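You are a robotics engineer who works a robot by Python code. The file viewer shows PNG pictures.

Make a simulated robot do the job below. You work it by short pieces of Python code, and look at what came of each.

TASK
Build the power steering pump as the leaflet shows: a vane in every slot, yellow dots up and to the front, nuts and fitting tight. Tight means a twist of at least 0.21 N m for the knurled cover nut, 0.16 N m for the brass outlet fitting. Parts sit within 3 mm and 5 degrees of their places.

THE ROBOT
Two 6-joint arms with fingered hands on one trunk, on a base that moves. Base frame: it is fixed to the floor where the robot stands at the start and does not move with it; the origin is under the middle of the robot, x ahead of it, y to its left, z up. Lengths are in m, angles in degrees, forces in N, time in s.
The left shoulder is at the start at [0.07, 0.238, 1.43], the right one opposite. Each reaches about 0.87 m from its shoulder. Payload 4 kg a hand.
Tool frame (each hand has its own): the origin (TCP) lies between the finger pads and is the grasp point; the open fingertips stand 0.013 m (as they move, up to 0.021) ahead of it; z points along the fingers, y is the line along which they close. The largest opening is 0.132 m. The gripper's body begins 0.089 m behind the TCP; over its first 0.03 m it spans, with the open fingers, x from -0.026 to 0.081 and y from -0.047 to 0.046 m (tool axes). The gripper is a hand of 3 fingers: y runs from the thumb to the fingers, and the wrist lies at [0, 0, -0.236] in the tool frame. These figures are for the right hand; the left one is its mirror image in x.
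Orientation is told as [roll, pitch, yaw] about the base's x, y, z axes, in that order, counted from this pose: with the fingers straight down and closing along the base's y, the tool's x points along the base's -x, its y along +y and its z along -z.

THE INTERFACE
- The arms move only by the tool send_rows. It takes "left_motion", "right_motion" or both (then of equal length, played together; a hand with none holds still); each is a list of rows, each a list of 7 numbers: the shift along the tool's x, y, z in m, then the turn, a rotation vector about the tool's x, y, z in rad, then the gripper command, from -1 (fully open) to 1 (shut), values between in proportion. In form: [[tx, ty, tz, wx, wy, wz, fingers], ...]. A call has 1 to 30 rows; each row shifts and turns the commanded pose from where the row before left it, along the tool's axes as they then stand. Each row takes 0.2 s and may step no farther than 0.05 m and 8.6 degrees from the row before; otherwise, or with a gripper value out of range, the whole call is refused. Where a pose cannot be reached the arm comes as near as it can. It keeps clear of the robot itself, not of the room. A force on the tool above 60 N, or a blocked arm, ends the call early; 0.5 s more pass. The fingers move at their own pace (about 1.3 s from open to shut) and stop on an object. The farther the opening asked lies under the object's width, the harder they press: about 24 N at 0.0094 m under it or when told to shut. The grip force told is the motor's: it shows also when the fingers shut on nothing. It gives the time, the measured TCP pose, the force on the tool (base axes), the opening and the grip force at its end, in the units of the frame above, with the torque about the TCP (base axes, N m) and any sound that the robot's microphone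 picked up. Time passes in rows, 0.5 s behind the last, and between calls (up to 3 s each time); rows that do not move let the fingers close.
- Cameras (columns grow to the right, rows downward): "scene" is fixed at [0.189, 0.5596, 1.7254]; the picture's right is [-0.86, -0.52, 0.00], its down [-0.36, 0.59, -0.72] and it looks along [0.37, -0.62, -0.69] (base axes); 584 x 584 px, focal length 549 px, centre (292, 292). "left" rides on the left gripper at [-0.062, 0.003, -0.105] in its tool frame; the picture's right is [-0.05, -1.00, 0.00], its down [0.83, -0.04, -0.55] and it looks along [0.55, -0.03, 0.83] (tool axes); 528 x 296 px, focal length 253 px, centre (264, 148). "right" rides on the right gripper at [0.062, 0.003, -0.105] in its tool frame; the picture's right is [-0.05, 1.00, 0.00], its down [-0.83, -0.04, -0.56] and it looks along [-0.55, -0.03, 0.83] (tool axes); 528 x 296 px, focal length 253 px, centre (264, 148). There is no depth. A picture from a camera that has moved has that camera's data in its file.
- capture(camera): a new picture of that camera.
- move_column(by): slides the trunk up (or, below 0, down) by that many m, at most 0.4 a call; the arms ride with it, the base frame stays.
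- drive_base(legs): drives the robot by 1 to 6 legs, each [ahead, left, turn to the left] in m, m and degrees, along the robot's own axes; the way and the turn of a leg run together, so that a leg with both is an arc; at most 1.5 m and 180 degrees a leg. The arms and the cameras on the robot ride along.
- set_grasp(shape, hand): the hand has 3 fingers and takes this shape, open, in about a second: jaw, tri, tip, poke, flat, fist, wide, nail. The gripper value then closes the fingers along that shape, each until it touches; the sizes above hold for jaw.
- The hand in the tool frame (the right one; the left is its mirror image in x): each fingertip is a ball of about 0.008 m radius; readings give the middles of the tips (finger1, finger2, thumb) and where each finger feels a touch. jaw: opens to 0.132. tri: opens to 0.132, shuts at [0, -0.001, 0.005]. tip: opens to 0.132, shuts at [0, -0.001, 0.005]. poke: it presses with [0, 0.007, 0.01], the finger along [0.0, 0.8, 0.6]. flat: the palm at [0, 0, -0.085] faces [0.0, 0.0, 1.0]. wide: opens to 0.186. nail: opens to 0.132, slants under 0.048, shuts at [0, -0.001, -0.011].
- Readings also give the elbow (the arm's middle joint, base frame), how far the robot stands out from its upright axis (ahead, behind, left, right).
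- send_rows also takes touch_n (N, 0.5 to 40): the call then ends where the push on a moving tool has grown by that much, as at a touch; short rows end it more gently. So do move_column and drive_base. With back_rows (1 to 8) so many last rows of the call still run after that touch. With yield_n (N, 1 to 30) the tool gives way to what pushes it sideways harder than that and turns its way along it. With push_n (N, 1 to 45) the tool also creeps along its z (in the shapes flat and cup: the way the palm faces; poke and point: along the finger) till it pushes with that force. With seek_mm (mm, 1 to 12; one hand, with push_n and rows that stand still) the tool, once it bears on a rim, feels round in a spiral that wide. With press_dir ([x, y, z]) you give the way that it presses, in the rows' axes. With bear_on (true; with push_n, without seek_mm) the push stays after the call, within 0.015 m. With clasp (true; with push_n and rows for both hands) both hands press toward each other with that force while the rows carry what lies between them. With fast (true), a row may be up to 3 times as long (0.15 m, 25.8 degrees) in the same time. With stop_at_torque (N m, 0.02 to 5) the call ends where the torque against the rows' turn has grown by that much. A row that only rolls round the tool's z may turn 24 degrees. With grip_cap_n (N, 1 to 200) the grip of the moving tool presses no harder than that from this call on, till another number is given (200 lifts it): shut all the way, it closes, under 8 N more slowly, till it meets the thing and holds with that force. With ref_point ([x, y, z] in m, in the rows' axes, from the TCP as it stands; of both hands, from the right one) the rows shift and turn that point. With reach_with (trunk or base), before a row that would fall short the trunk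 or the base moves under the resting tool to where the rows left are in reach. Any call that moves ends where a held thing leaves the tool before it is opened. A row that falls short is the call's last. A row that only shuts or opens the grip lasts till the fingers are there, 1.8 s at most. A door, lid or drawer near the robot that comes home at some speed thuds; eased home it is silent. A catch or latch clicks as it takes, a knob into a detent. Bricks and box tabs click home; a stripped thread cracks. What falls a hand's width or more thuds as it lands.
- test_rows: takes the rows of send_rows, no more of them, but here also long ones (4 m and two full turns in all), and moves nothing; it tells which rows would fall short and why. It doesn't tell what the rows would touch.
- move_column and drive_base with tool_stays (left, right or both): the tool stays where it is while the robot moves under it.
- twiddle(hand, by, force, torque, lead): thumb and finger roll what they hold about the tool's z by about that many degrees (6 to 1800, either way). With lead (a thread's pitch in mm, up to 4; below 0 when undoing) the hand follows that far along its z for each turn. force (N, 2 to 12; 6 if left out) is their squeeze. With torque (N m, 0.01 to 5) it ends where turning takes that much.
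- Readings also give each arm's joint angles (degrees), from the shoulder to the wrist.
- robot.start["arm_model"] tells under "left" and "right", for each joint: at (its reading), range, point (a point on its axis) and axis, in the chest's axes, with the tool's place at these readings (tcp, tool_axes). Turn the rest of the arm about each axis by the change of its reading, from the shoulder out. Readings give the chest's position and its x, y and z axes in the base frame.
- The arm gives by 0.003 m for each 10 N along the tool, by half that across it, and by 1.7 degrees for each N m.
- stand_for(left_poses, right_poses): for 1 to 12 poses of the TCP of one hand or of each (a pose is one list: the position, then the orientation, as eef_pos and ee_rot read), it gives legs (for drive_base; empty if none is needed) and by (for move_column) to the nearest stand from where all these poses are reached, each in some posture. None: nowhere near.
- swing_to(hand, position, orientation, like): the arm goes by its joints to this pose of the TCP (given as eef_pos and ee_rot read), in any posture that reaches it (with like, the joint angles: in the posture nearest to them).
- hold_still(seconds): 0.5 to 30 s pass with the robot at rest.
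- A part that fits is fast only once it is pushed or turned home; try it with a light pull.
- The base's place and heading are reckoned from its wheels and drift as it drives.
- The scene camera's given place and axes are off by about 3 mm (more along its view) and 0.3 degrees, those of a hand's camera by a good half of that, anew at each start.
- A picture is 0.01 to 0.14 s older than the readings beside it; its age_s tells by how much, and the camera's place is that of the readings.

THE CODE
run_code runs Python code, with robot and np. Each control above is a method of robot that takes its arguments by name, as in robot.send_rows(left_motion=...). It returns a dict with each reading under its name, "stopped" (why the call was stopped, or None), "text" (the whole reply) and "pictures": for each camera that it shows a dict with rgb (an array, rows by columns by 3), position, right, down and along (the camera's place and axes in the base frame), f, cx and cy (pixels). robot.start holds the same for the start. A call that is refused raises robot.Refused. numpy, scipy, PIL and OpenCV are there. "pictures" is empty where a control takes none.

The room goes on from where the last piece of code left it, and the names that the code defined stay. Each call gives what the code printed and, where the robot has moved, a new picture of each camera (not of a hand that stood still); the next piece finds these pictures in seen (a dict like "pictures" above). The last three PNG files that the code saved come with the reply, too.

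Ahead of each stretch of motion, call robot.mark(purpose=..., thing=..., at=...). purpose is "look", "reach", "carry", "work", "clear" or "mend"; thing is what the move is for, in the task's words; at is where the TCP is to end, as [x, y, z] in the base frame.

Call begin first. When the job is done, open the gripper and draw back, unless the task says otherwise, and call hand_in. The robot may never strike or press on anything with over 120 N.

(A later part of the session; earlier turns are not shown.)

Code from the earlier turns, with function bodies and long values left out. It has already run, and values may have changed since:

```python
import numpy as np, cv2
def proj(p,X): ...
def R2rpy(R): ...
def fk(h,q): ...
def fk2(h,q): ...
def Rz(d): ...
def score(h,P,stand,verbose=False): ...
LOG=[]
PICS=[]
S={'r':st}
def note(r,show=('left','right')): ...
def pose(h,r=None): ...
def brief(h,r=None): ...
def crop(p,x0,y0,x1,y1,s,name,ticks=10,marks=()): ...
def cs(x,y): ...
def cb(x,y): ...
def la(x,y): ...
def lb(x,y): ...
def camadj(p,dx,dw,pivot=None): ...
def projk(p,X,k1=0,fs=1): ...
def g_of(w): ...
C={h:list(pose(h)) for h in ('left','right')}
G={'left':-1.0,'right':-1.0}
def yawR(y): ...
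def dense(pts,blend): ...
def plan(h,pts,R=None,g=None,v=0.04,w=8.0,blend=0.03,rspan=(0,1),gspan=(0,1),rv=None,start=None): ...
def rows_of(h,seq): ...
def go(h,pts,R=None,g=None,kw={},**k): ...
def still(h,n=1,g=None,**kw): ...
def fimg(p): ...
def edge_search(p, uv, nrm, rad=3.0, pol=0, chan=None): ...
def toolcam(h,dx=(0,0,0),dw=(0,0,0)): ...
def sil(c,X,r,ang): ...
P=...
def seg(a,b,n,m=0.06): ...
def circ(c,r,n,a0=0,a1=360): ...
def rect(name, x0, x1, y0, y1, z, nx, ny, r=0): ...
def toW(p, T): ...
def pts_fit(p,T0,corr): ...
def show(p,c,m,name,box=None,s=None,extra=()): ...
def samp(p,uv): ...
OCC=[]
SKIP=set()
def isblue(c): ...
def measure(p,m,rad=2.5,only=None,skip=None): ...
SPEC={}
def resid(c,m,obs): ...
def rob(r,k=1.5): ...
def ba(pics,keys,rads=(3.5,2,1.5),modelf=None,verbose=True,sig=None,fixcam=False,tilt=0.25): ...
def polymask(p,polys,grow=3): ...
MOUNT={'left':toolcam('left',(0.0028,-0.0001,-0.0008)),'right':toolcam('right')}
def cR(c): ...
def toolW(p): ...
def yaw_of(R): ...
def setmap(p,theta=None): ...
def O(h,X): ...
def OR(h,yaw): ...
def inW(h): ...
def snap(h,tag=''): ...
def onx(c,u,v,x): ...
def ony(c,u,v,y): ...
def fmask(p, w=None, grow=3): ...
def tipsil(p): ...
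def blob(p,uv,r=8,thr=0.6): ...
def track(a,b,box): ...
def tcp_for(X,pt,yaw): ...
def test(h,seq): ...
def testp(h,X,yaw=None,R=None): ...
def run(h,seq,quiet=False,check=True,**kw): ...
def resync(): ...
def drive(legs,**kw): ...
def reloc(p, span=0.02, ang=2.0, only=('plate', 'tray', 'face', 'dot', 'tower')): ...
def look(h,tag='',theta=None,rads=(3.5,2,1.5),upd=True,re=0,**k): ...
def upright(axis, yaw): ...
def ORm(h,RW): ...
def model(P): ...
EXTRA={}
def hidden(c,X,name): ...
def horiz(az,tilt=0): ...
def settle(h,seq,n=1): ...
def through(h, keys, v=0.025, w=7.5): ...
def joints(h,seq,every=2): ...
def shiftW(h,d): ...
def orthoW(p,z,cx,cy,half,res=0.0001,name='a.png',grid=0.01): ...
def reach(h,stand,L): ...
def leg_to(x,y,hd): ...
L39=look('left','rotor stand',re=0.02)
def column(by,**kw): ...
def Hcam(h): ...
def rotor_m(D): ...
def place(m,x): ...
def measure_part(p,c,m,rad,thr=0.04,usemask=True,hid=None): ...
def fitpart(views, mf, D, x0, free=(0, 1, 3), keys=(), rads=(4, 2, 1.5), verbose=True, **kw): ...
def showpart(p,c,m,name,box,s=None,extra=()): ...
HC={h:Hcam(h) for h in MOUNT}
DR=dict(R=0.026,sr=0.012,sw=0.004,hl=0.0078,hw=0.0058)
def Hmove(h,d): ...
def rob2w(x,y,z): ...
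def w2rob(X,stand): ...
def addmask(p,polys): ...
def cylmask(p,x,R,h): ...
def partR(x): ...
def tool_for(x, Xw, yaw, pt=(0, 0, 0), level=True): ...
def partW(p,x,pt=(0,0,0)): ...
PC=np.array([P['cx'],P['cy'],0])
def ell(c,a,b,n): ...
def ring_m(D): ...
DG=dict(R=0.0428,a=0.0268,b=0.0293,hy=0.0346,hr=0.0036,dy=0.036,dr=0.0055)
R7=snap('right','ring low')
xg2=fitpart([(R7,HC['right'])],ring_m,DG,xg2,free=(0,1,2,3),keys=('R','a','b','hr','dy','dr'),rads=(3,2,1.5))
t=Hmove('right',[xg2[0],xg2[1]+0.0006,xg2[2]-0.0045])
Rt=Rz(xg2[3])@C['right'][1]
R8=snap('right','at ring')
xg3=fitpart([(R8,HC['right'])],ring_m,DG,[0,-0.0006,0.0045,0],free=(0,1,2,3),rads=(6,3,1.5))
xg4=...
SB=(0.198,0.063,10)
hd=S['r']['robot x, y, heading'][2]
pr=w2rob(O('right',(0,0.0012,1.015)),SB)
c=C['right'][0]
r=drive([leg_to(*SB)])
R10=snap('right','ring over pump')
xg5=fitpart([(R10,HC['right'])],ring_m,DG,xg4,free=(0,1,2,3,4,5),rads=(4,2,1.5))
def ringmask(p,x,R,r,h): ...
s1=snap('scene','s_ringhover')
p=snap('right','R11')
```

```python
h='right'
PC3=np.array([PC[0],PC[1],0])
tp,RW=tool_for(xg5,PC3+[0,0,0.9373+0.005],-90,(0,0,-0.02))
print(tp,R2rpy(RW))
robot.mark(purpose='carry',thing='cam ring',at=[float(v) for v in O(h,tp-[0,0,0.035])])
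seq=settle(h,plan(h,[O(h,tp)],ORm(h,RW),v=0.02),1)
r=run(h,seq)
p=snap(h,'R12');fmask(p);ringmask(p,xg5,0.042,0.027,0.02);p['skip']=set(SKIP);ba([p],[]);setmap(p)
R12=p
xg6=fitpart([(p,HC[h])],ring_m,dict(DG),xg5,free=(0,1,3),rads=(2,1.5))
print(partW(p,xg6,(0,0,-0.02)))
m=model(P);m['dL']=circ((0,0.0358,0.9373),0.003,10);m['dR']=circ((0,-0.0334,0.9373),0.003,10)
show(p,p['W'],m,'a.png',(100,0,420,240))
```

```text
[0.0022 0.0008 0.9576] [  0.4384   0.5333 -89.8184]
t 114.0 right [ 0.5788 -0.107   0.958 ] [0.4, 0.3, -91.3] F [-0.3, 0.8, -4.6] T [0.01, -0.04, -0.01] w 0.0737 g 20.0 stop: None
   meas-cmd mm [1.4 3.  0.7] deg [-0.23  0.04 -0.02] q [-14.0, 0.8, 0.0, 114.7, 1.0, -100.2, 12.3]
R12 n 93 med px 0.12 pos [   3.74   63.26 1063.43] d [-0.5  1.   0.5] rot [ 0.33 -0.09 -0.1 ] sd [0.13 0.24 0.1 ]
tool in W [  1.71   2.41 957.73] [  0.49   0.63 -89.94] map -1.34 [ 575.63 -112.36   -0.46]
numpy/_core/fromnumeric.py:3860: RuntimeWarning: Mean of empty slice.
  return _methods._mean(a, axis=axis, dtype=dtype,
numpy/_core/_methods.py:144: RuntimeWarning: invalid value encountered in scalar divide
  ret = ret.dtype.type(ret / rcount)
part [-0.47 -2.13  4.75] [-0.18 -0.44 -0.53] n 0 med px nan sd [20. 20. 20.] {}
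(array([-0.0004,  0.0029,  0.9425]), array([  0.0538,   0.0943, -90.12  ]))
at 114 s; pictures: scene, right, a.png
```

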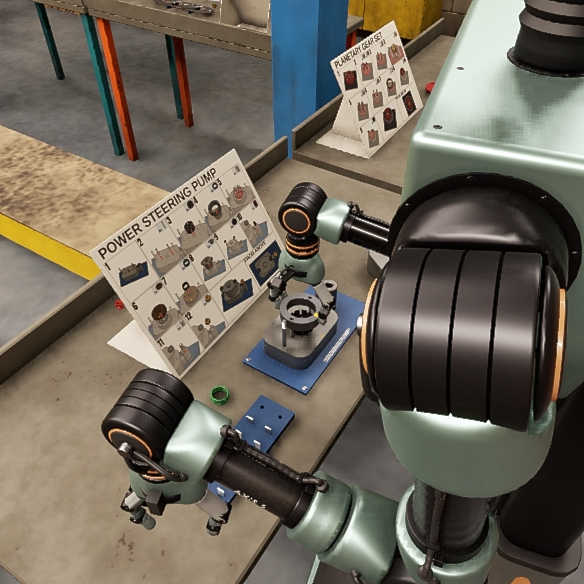

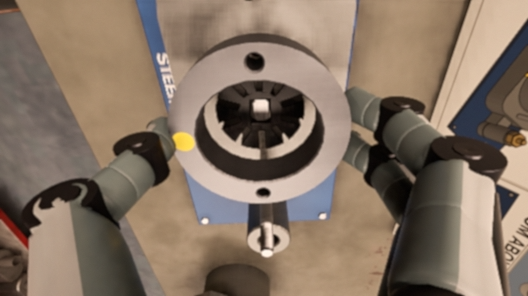

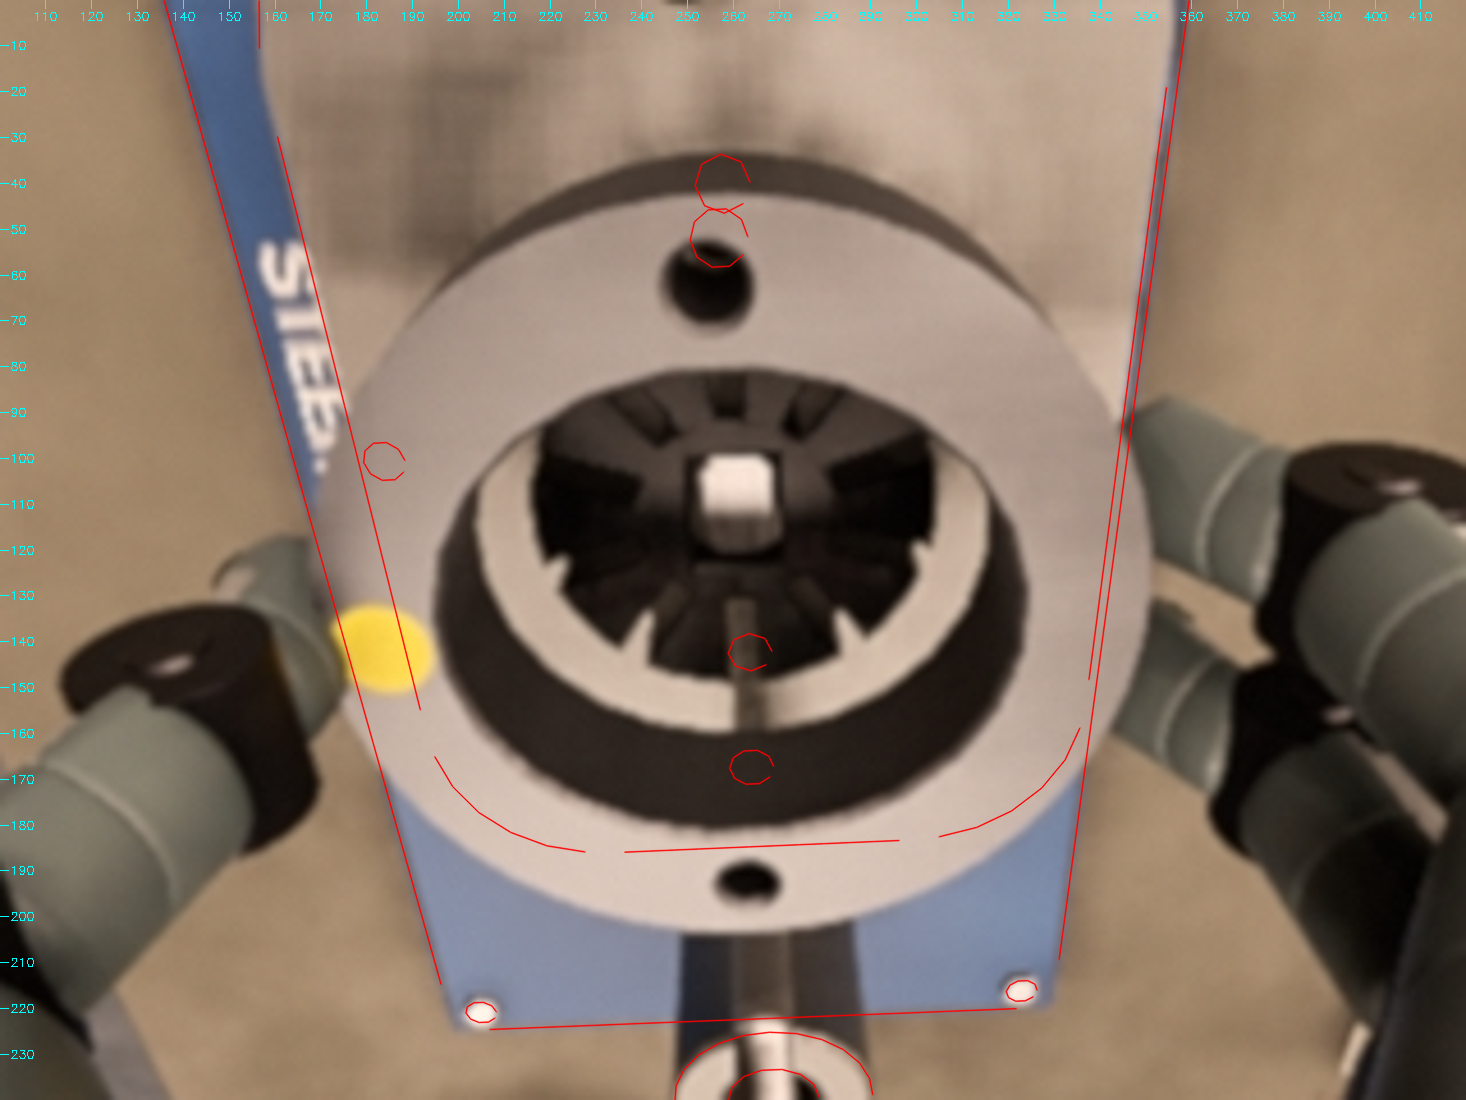

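```python
p=snap(h,'R13');fmask(p);m0=p['mask'].copy()
xg6=fitpart([(p,HC[h])],ring_m,dict(DG),xg5,free=(0,1,3),rads=(2,1.5))
ringmask(p,xg5,0.042,0.027,0.02);p['skip']=set(SKIP);ba([p],[]);setmap(p)
R13=p
print(partW(p,xg6,(0,0,-0.02)))
print(track(R12,R13,(195,205,335,260)))
m=model(P);m.update({k:v[:2] for k,v in place(rotor_m(DR),np.array([-0.0003,0.0015,0.9275,90,0,0])).items()})
show(p,p['W'],m,'a.png',(160,40,370,280))
print(MOUNT['right'],HC['right'])
```

```text
part [-0.48 -2.16  4.75] [-0.18 -0.44 -0.53] n 83 med px 0.16 sd [0.02 0.02 0.07] {}
R13 n 93 med px 0.12 pos [   3.74   63.33 1063.46] d [-0.2 -0.5  0.4] rot [ 0.32 -0.1   0.01] sd [0.13 0.25 0.1 ]
tool in W [  1.71   2.47 957.77] [  0.5    0.62 -89.95] map -1.33 [ 575.63 -112.43   -0.49]
(array([-0.0005,  0.0029,  0.9425]), array([  0.0597,   0.0884, -90.1396]))
[-0.  0.]
{'position': array([ 0.062,  0.003, -0.105]), 'right': array([-0.05  ,  0.9987,  0.0001]), 'along': array([-0.5548, -0.0279,  0.8315]), 'down': array([-0.8305, -0.0415, -0.5555]), 'f': 253.4, 'cx': 264.0, 'cy': 148.0} {'position': array([-0.062,  0.003,  0.105]), 'right': array([ 0.05  ,  0.9987, -0.0001]), 'down': array([ 0.8305, -0.0415,  0.5555]), 'along': array([ 0.5548, -0.0279, -0.8315]), 'f': 253.4, 'cx': 264.0, 'cy': 148.0}
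at 114 s; pictures: a.png
```

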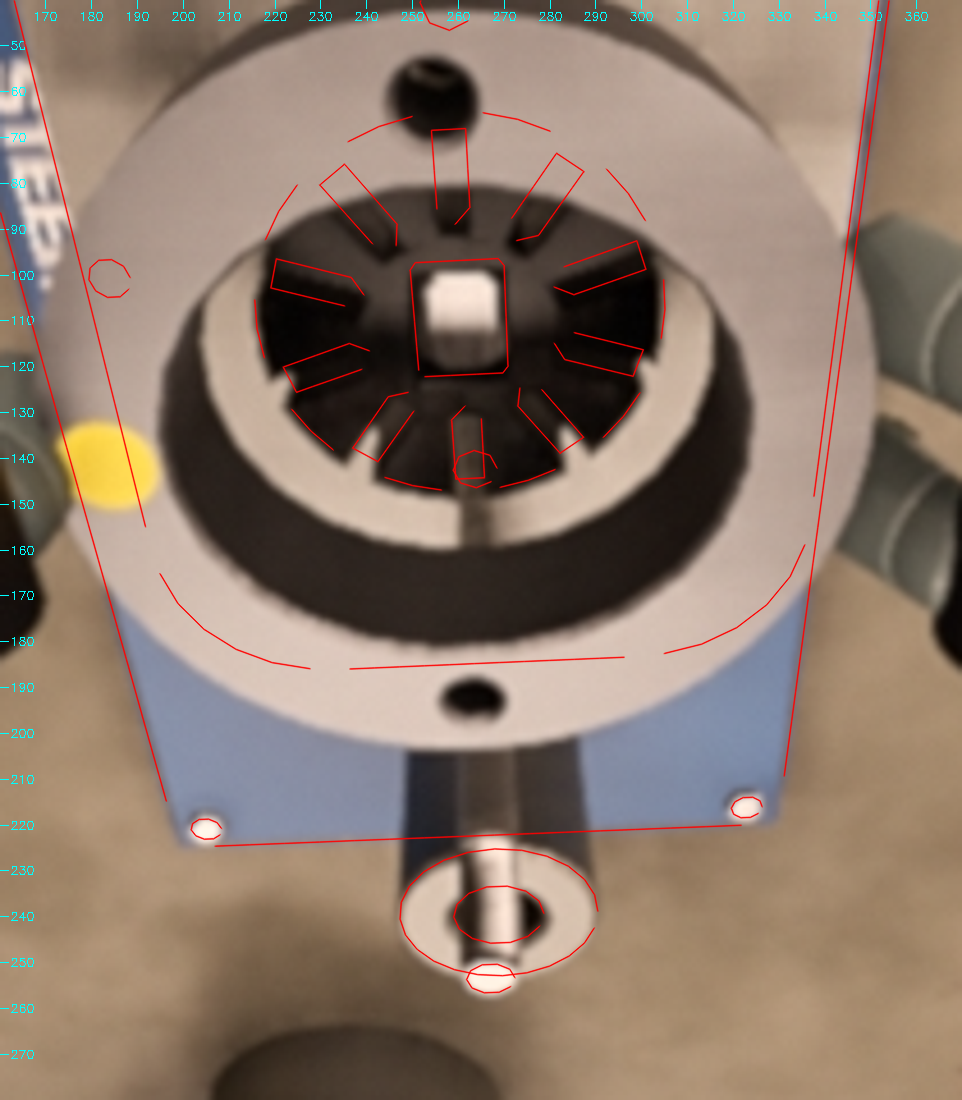

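```python
tp,RW=tool_for(xg6,PC3+[0,0,0.9373+0.003],-90,(0,0,-0.02))
tpb,_=tool_for(xg6,PC3+[0,0,0.9075-0.002],-90,(0,0,-0.02))
robot.mark(purpose='carry',thing='cam ring',at=[float(v) for v in O(h,tpb)])
Rc=ORm(h,RW)
seq=[(O(h,tp),Rc,G[h])]*2+[(O(h,tp+(tpb-tp)*s),Rc,G[h]) for s in np.linspace(0,1,10)[1:]]
r=run(h,seq,touch_n=4)
p=snap(h,'R14');fmask(p);xg7=fitpart([(p,HC[h])],ring_m,dict(DG),xg6,free=(0,1,3),rads=(2,1.5))
ringmask(p,xg5,0.042,0.027,0.02);p['skip']=set(SKIP);ba([p],[]);print(toolW(p)[0],partW(p,xg7,(0,0,-0.02)))
R14=p
show(p,p['W'],model(P),'a.png',(100,0,420,296))
```

```text
t 116.9 right [ 0.5779 -0.1084  0.9267] [0.2, 0.2, -91.4] F [-0.3, 0.7, -3.4] T [0.01, 0.03, 0.05] w 0.0704 g 20.3 stop: stopped in row 11 (right hand): the force on the tool changed by as much as was asked; the commanded pose now lies on the row's line, as far along as the tool got
   meas-cmd mm [0.7 1.5 0.4] deg [-0.33  0.25 -0.26] q [-14.1, 1.2, 0.0, 108.9, 1.3, -94.4, 12.3]
    ["stopped in row 11 (right hand): the force on the tool changed by as much as was asked; the commanded pose now lies on the row's line, as far along as the tool got"]
part [-0.31 -3.37  4.75] [ 0.34 -0.44 -0.53] n 61 med px 0.27 sd [0.02 0.03 0.1 ] {}
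R14 n 93 med px 0.14 pos [   4.7    62.39 1031.44] d [ 0.5 -1.8 -0.6] rot [ 0.31 -0.27  0.12] sd [0.15 0.19 0.1 ]
[0.0026 0.0013 0.9259] (array([-0.0008,  0.0016,  0.9106]), array([  0.0343,  -0.025 , -89.6158]))
at 117 s; pictures: scene, right, a.png
```

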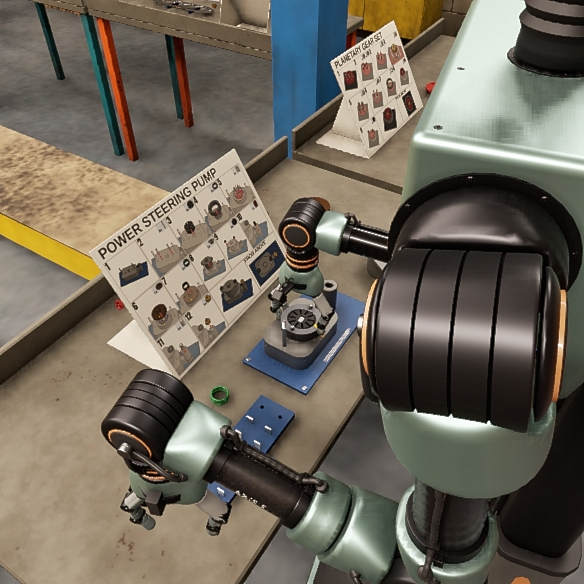

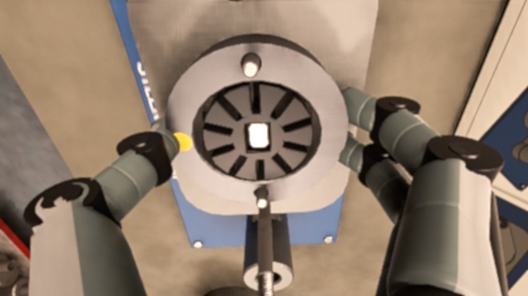

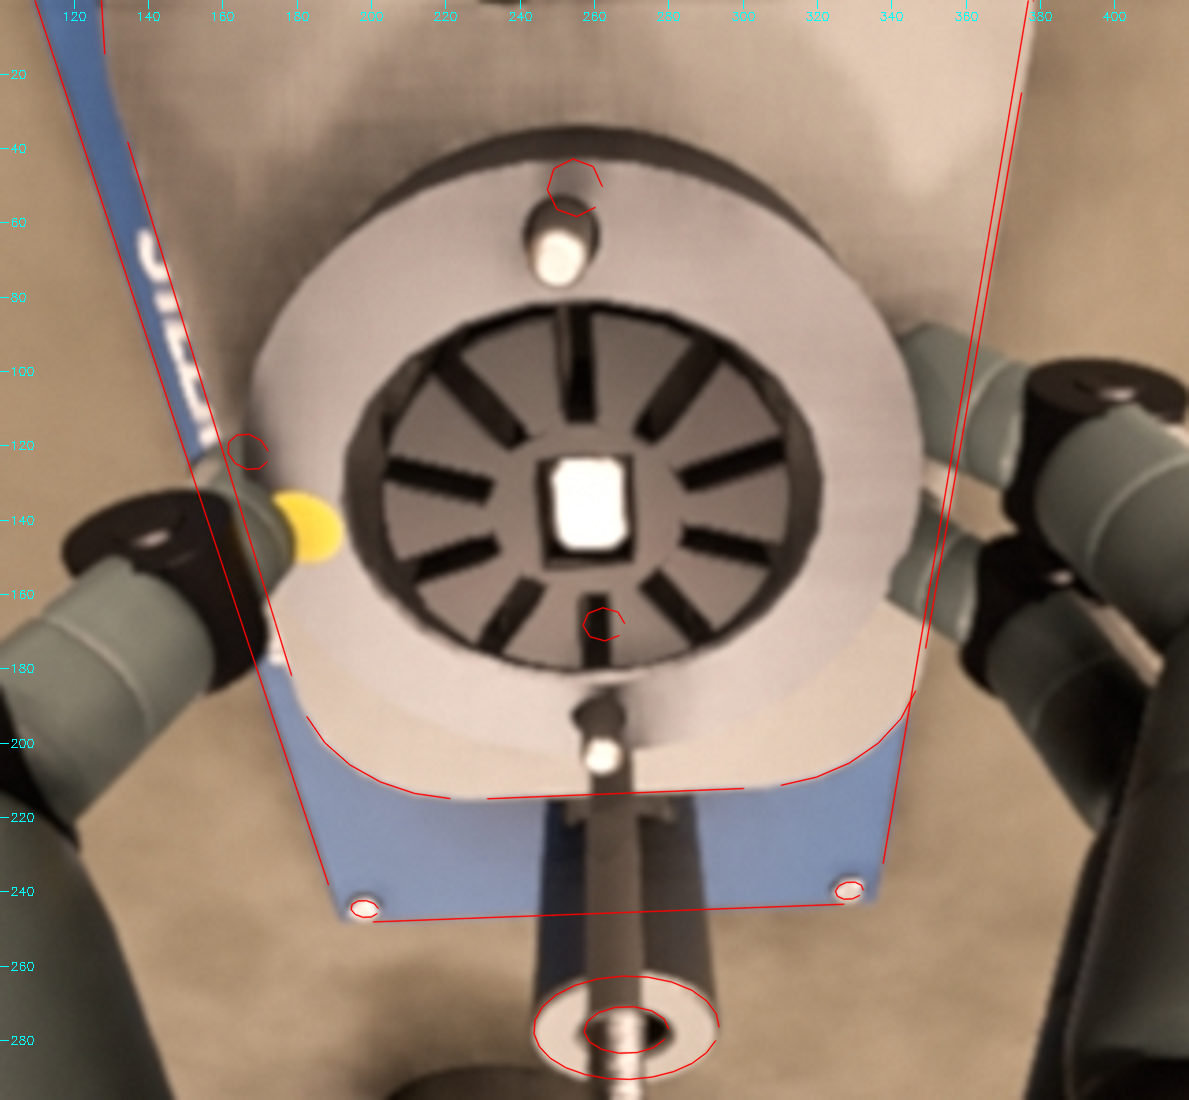

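```python
for L in LOG[-4:]:
    print(L['time_s'],L['right_fingertips'],L['right_grip_width'],[ (k,v) for k,v in L.items() if 'touch' in k or 'feel' in k])
print(S['r']['text'])
p=snap(h,'R15');fmask(p);D_=dict(DG)
xg8=fitpart([(p,HC[h])],ring_m,D_,xg7,free=(0,1,2,3,4,5),rads=(3,2,1.5))
p['W']=R14['W'];print(partW(p,xg8,(0,0,-0.02)))
showpart(p,HC[h],place(ring_m(D_),xg8),'a.png',(140,20,390,230),extra=tipsil(p))
crop(seen['scene'],260,270,350,360,10,'b.png')
```

```text
110.3 [[0.0116, 0.0453, 0.0051], [-0.0115, 0.0435, 0.0052], [0.0001, -0.049, 0.0043]] 0.0743 [('right_touch', [[0.0098, 0.0391, 0.0048], [-0.0099, 0.0397, 0.0057], [0.0001, -0.0429, 0.003]])]
112.8 [[0.0122, 0.0443, 0.005], [-0.0115, 0.0435, 0.0052], [0.0001, -0.049, 0.0043]] 0.0743 [('right_touch', [[0.01, 0.0384, 0.005], [-0.0095, 0.0383, 0.0053], [-0.0001, -0.043, 0.0042]])]
114.0 [[0.0122, 0.0443, 0.005], [-0.0115, 0.0435, 0.0052], [0.0001, -0.049, 0.0043]] 0.0737 [('right_touch', [[0.0099, 0.0393, 0.0052], [-0.0098, 0.0384, 0.0055], [0.0005, -0.0429, 0.0034]])]
116.9 [[0.0124, 0.0424, 0.0054], [-0.0118, 0.0416, 0.0053], [0.0, -0.0469, 0.0042]] 0.0704 [('right_touch', [[0.0104, 0.038, 0.0052], [-0.0116, 0.0383, 0.0048], [0.0, -0.0433, 0.0043]])]
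time_s: 116.9
left_eef_pos: [0.4829, 0.3599, 1.0253]
left_ee_rot: [0.1, 0.0, -71.2]
left_ft_force: [0.1, 0.2, -0.1]
left_torque: [-0.02, 0.0, -0.01]
left_grip_width: 0.0656
left_gripper_force: 0.1
left_shape: jaw
left_fingertips: [[-0.012, 0.0409, 0.0065], [0.0124, 0.0413, 0.0053], [-0.0001, -0.0422, 0.0043]]
left_joint angles: [-12.7, -0.6, 0.0, 126.1, -0.6, -113.2, 8.0]
left_elbow: [0.1871, 0.3022, 1.1628]
right_eef_pos: [0.5779, -0.1084, 0.9267]
right_ee_rot: [0.2, 0.2, -91.4]
right_ft_force: [-0.3, 0.7, -3.4]
right_torque: [0.01, 0.03, 0.05]
right_grip_width: 0.0704
right_gripper_force: 20.3
right_shape: jaw
right_fingertips: [[0.0124, 0.0424, 0.0054], [-0.0118, 0.0416, 0.0053], [0.0, -0.0469, 0.0042]]
right_touch: [[0.0104, 0.038, 0.0052], [-0.0116, 0.0383, 0.0048], [0.0, -0.0433, 0.0043]]
right_joint angles: [-14.1, 1.2, 0.0, 108.9, 1.3, -94.4, 12.3]
right_elbow: [0.264, -0.1696, 1.1634]
right joints allow a turn about the tool's z of: [160.0, -180.0]
trunk travel left (down, up): [-0.93, 0.01]
robot x, y, heading: [0.1985, 0.0685, 10.6]
stands out: [0.414, 0.255, 0.293, 0.296]
chest position: [0.2006, 0.0683, 1.4839]
chest axes: [[0.9833, 0.1823, -0.0014], [-0.1823, 0.9833, 0.0002], [0.0014, 0.0001, 1.0]]
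stopped in row 11 (right hand): the force on the tool changed by as much as was asked; the commanded pose now lies on the row's line, as far along as the tool got
part [-0.46 -3.3   4.13] [-0.27  1.31  1.79] n 70 med px 0.34 sd [0.05 0.03 0.12 0.1  0.19 0.21] {}
(array([-0.0001,  0.0025,  0.91  ]), array([  1.7689,   2.3057, -90.2104]))
at 117 s; pictures: a.png, b.png
```

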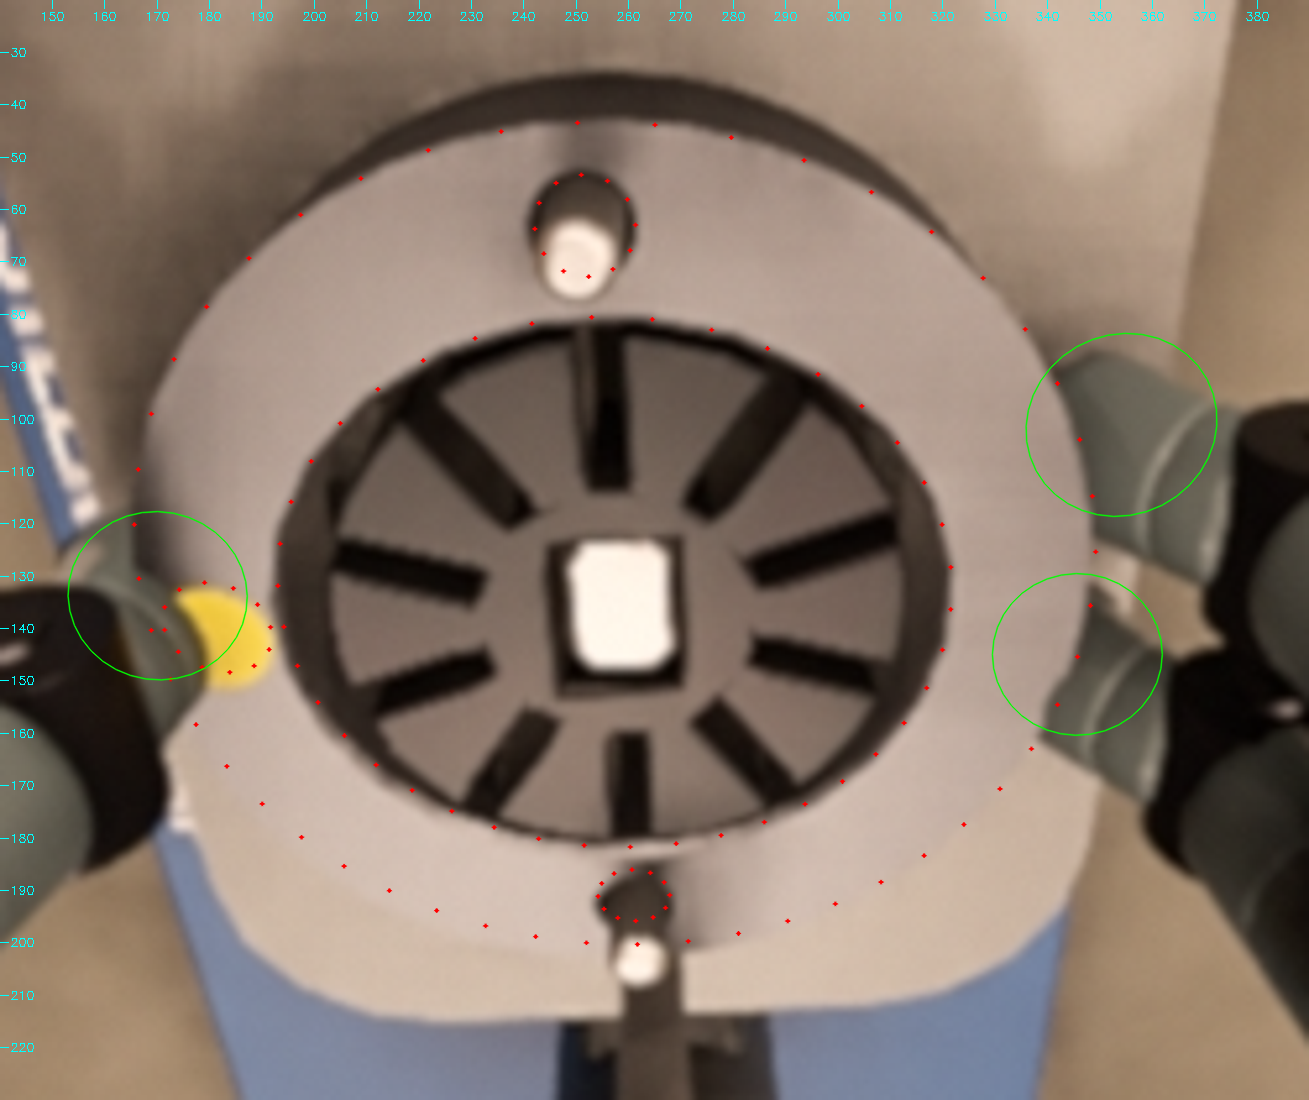

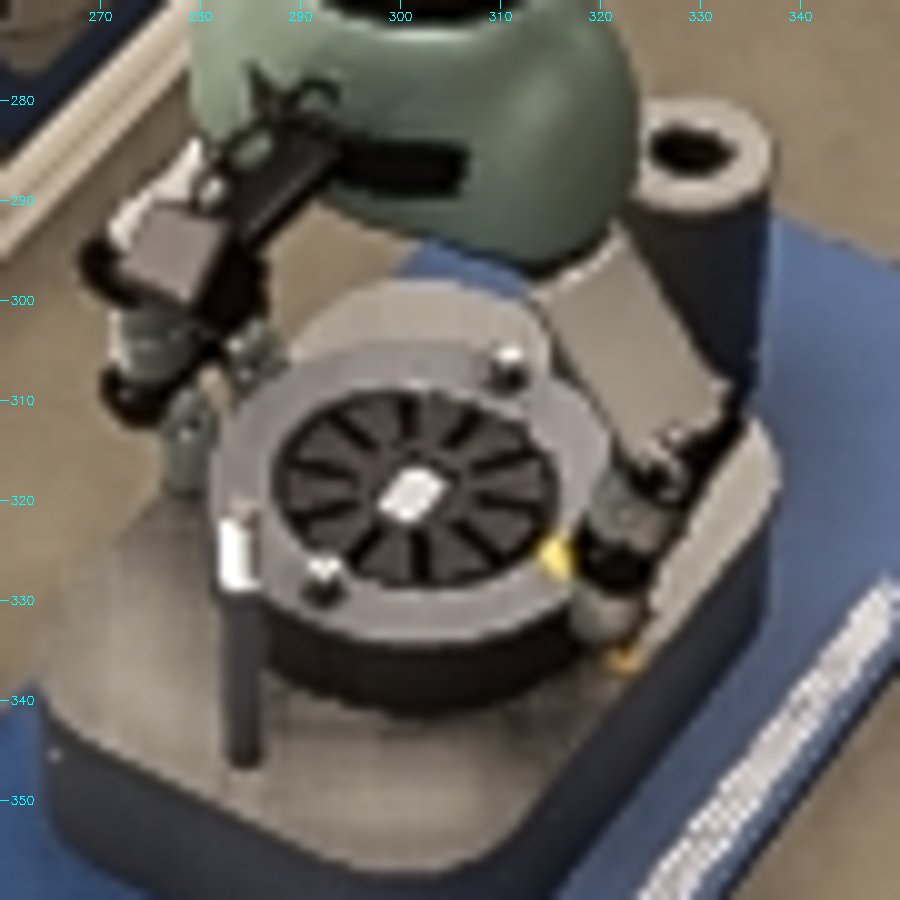

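```python
robot.mark(purpose='work',thing='cam ring',at=[float(v) for v in C[h][0]-[0,0,0.003]])
c0=C[h][0].copy()
seq=[(c0-[0,0,z],C[h][1],G[h]) for z in (0.0015,0.003,0.0045,0.0055)]
r=run(h,seq,touch_n=8)
p=snap(h,'R16');fmask(p);xg9=fitpart([(p,HC[h])],ring_m,dict(DG),xg7,free=(0,1,2,3),rads=(3,2,1.5))
ringmask(p,xg9,0.042,0.027,0.02);p['skip']=set(SKIP);ba([p],[]);print(toolW(p)[0],partW(p,xg9,(0,0,-0.02)))
R16=p;print(r['right_fingertips'],r['right_touch'])
show(p,p['W'],model(P),'a.png',(100,0,420,296))
```

```text
t 118.3 right [ 0.5796 -0.1103  0.9261] [0.2, 0.2, -91.5] F [-0.5, 0.2, -0.9] T [0.0, 0.03, 0.0] w 0.0705 g 20.3 stop: stopped in row 4 (right hand): the force on the tool changed by as much as was asked; the commanded pose now lies on the row's line, as far along as the tool got
   meas-cmd mm [0.7 1.5 0.4] deg [-0.33  0.25 -0.36] q [-14.0, 1.4, 0.0, 108.9, 1.4, -94.5, 12.4]
    ["stopped in row 4 (right hand): the force on the tool changed by as much as was asked; the commanded pose now lies on the row's line, as far along as the tool got"]
part [-0.35 -3.59  4.37] [ 0.23 -0.44 -0.53] n 62 med px 0.23 sd [0.03 0.03 0.09 0.1 ] {}
R16 n 94 med px 0.14 pos [   5.52   61.84 1031.44] d [-0.6 -0.5 -0. ] rot [ 0.26 -0.17  0.2 ] sd [0.15 0.19 0.09]
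[0.0032 0.0007 0.9259] (array([-0.0004,  0.001 ,  0.9103]), array([ -0.0663,  -0.0719, -89.7435]))
[[0.0124, 0.0424, 0.0054], [-0.0118, 0.0416, 0.0053], [0.0, -0.0469, 0.0042]] [[0.0092, 0.0385, 0.0049], [-0.0118, 0.0376, 0.0049], [0.0009, -0.0438, 0.0049]]
at 118 s; pictures: scene, a.png
```

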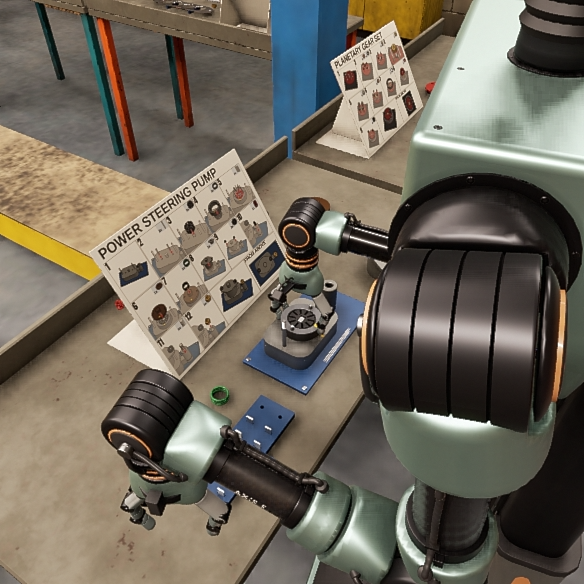

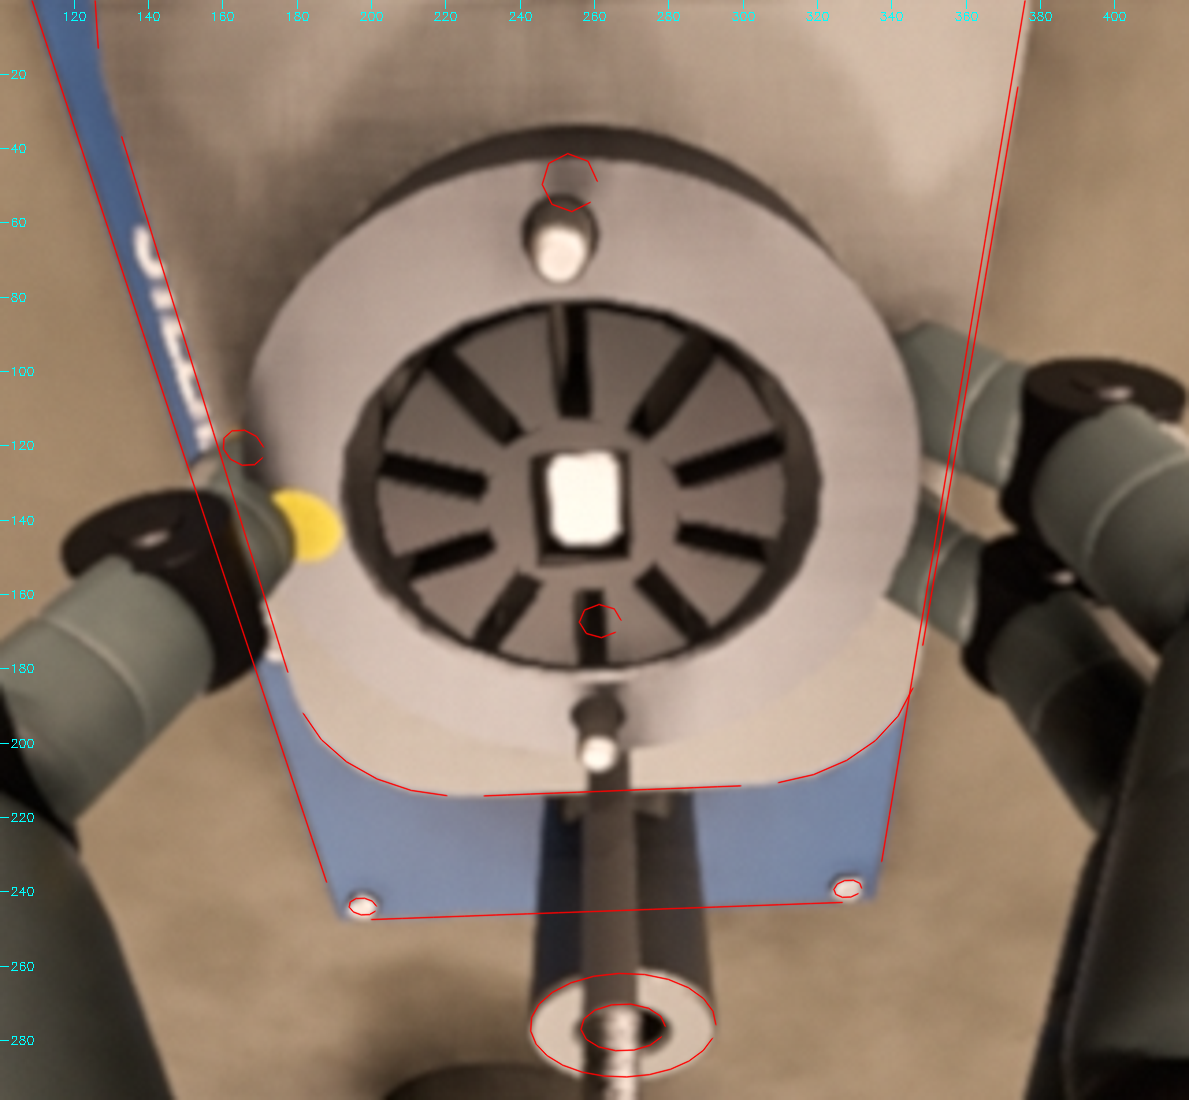

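```python
c0=C[h][0].copy()
top=np.r_[c0[:2],1.026]
robot.mark(purpose='clear',thing='cam ring',at=[float(v) for v in top])
g1=g_of(0.104)
seq=[(c0,C[h][1],g1)]*3
G0=G[h];G[h]=g1
seq+=plan(h,[top],None,g1,v=0.03)
G[h]=G0
r=run(h,seq,grip_cap_n=20)
p=snap(h,'R17');fmask(p);p['skip']=set(SKIP)
OCC.append(('ring',0,0.0012,0.042,0.9,0.930))
ba([p],[]);setmap(p);R17=p
D_=dict(DG)
xr=fitpart([(p,p['W'])],ring_m,D_,[0,0.0012,0.929,-90],free=(0,1,2,3),keys=('a','b'),rads=(3,2,1.5))
showpart(p,p['W'],place(ring_m(D_),xr),'a.png',(180,0,350,150))
```

```text
t 121.6 right [ 0.5788 -0.1074  1.0256] [0.4, 0.2, -91.4] F [-0.5, -0.1, -0.3] T [0.0, 0.02, 0.01] w 0.1044 g 0.1 stop: None
   meas-cmd mm [-0.1  4.4 -0.4] deg [-0.33  0.05 -0.26] q [-11.4, 1.9, 0.0, 124.9, 2.2, -112.9, 13.2]
R17 n 167 med px 0.12 pos [   3.85   61.35 1130.66] d [-1.7 -1.  -1.1] rot [ 0.39 -0.18  0.12] sd [0.19 0.23 0.13]
tool in W [   1.96    0.43 1025.  ] [  0.58   0.59 -89.95] map -1.19 [ 576.93 -112.18    1.  ]
part [ -0.37   0.55 928.11] [-89.74   0.     0.  ] n 86 med px 0.21 sd [0.04 0.06 0.26 0.14 0.07 0.07] {'a': 27.02, 'b': 29.89}
at 122 s; pictures: scene, right, a.png
```

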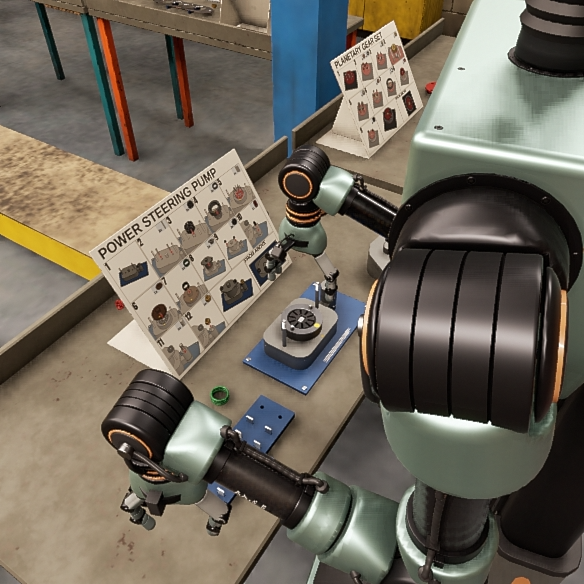

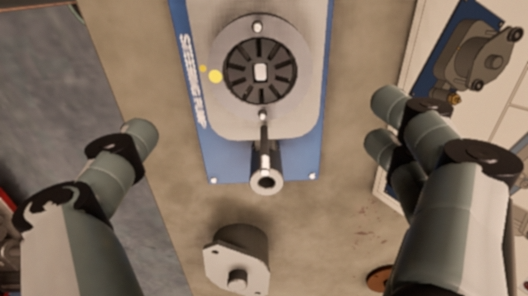

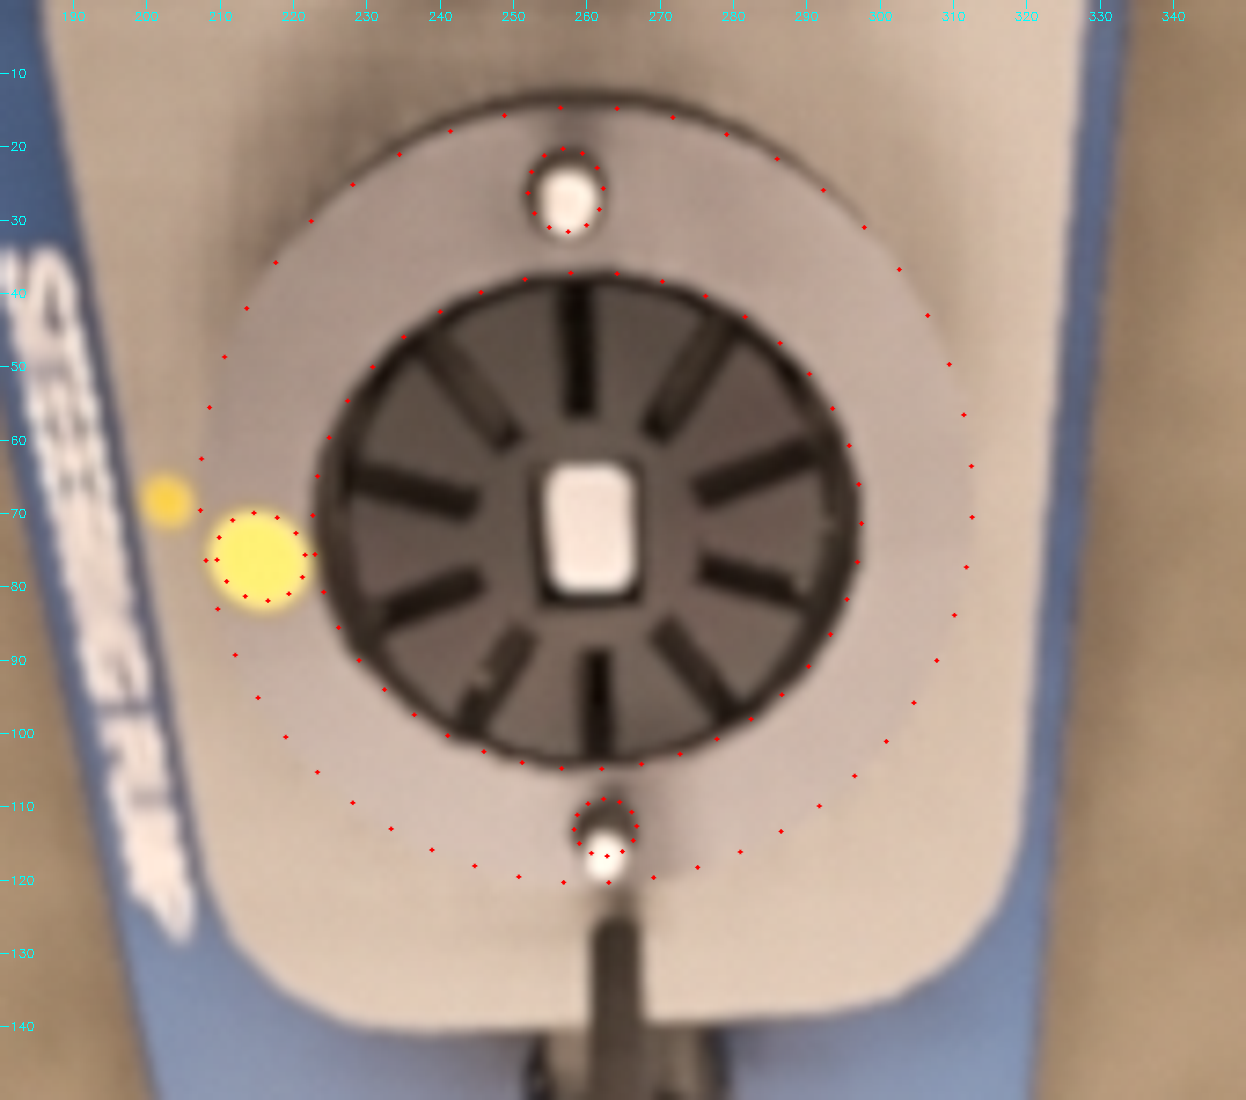

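```python
print([ (i,p.get('tag'),p['cam']) for i,p in enumerate(PICS)][-45:])
print(S['r']['text'].split('\n')[-6:])
s2=snap('scene','s_ringdone');crop(s2,260,270,350,360,10,'b.png')
crop(L39,0,0,528,296,2.6,'a.png')
```

```text
[(30, 'dowel2 released', 'left'), (31, 'above dowel2', 'left'), (32, '', 'scene'), (33, 'over fallen dowel', 'left'), (34, '', 'scene'), (35, 'nails beside dowel', 'left'), (36, 'nails on plate', 'left'), (37, 'nails part closed', 'left'), (38, 'nails shut', 'left'), (39, '', 'left'), (40, '', 'left'), (41, 'level hand high', 'left'), (42, '', 'scene'), (43, 'level hand low', 'left'), (44, 'level hand mouth', 'left'), (45, 'level hand in', 'left'), (46, 'released', 'left'), (47, 'both dowels', 'left'), (48, 'rotor stand', 'left'), (49, 'rotor stand', 'right'), (50, 'over rotor', 'left'), (51, '', 'scene'), (52, 'over rotor', 'left'), (53, 'at rotor', 'left'), (54, 'rotor gripped', 'left'), (55, 'rotor over pump', 'left'), (56, 'A2', 'right'), (57, 'rotor over shaft', 'left'), (58, 'rotor at shaft', 'left'), (59, 'rotor down', 'left'), (60, 'rotor placed', 'left'), (61, 'ring far', 'right'), (62, 'ring hi', 'right'), (63, 'ring low', 'right'), (64, 'at ring', 'right'), (65, 'ring gripped', 'right'), (66, 'ring over pump', 'right'), (67, 's_ringhover', 'scene'), (68, 'R11', 'right'), (69, 'R12', 'right'), (70, 'R13', 'right'), (71, 'R14', 'right'), (72, 'R15', 'right'), (73, 'R16', 'right'), (74, 'R17', 'right')]
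["right joints allow a turn about the tool's z of: [160.0, -180.0]", 'trunk travel left (down, up): [-0.93, 0.01]', 'robot x, y, heading: [0.1985, 0.0685, 10.6]', 'stands out: [0.418, 0.255, 0.293, 0.297]', 'chest position: [0.2008, 0.0684, 1.4843]', 'chest axes: [[0.9833, 0.1822, -0.0011], [-0.1822, 0.9833, 0.0], [0.001, 0.0002, 1.0]]']
at 122 s; pictures: b.png, a.png
```

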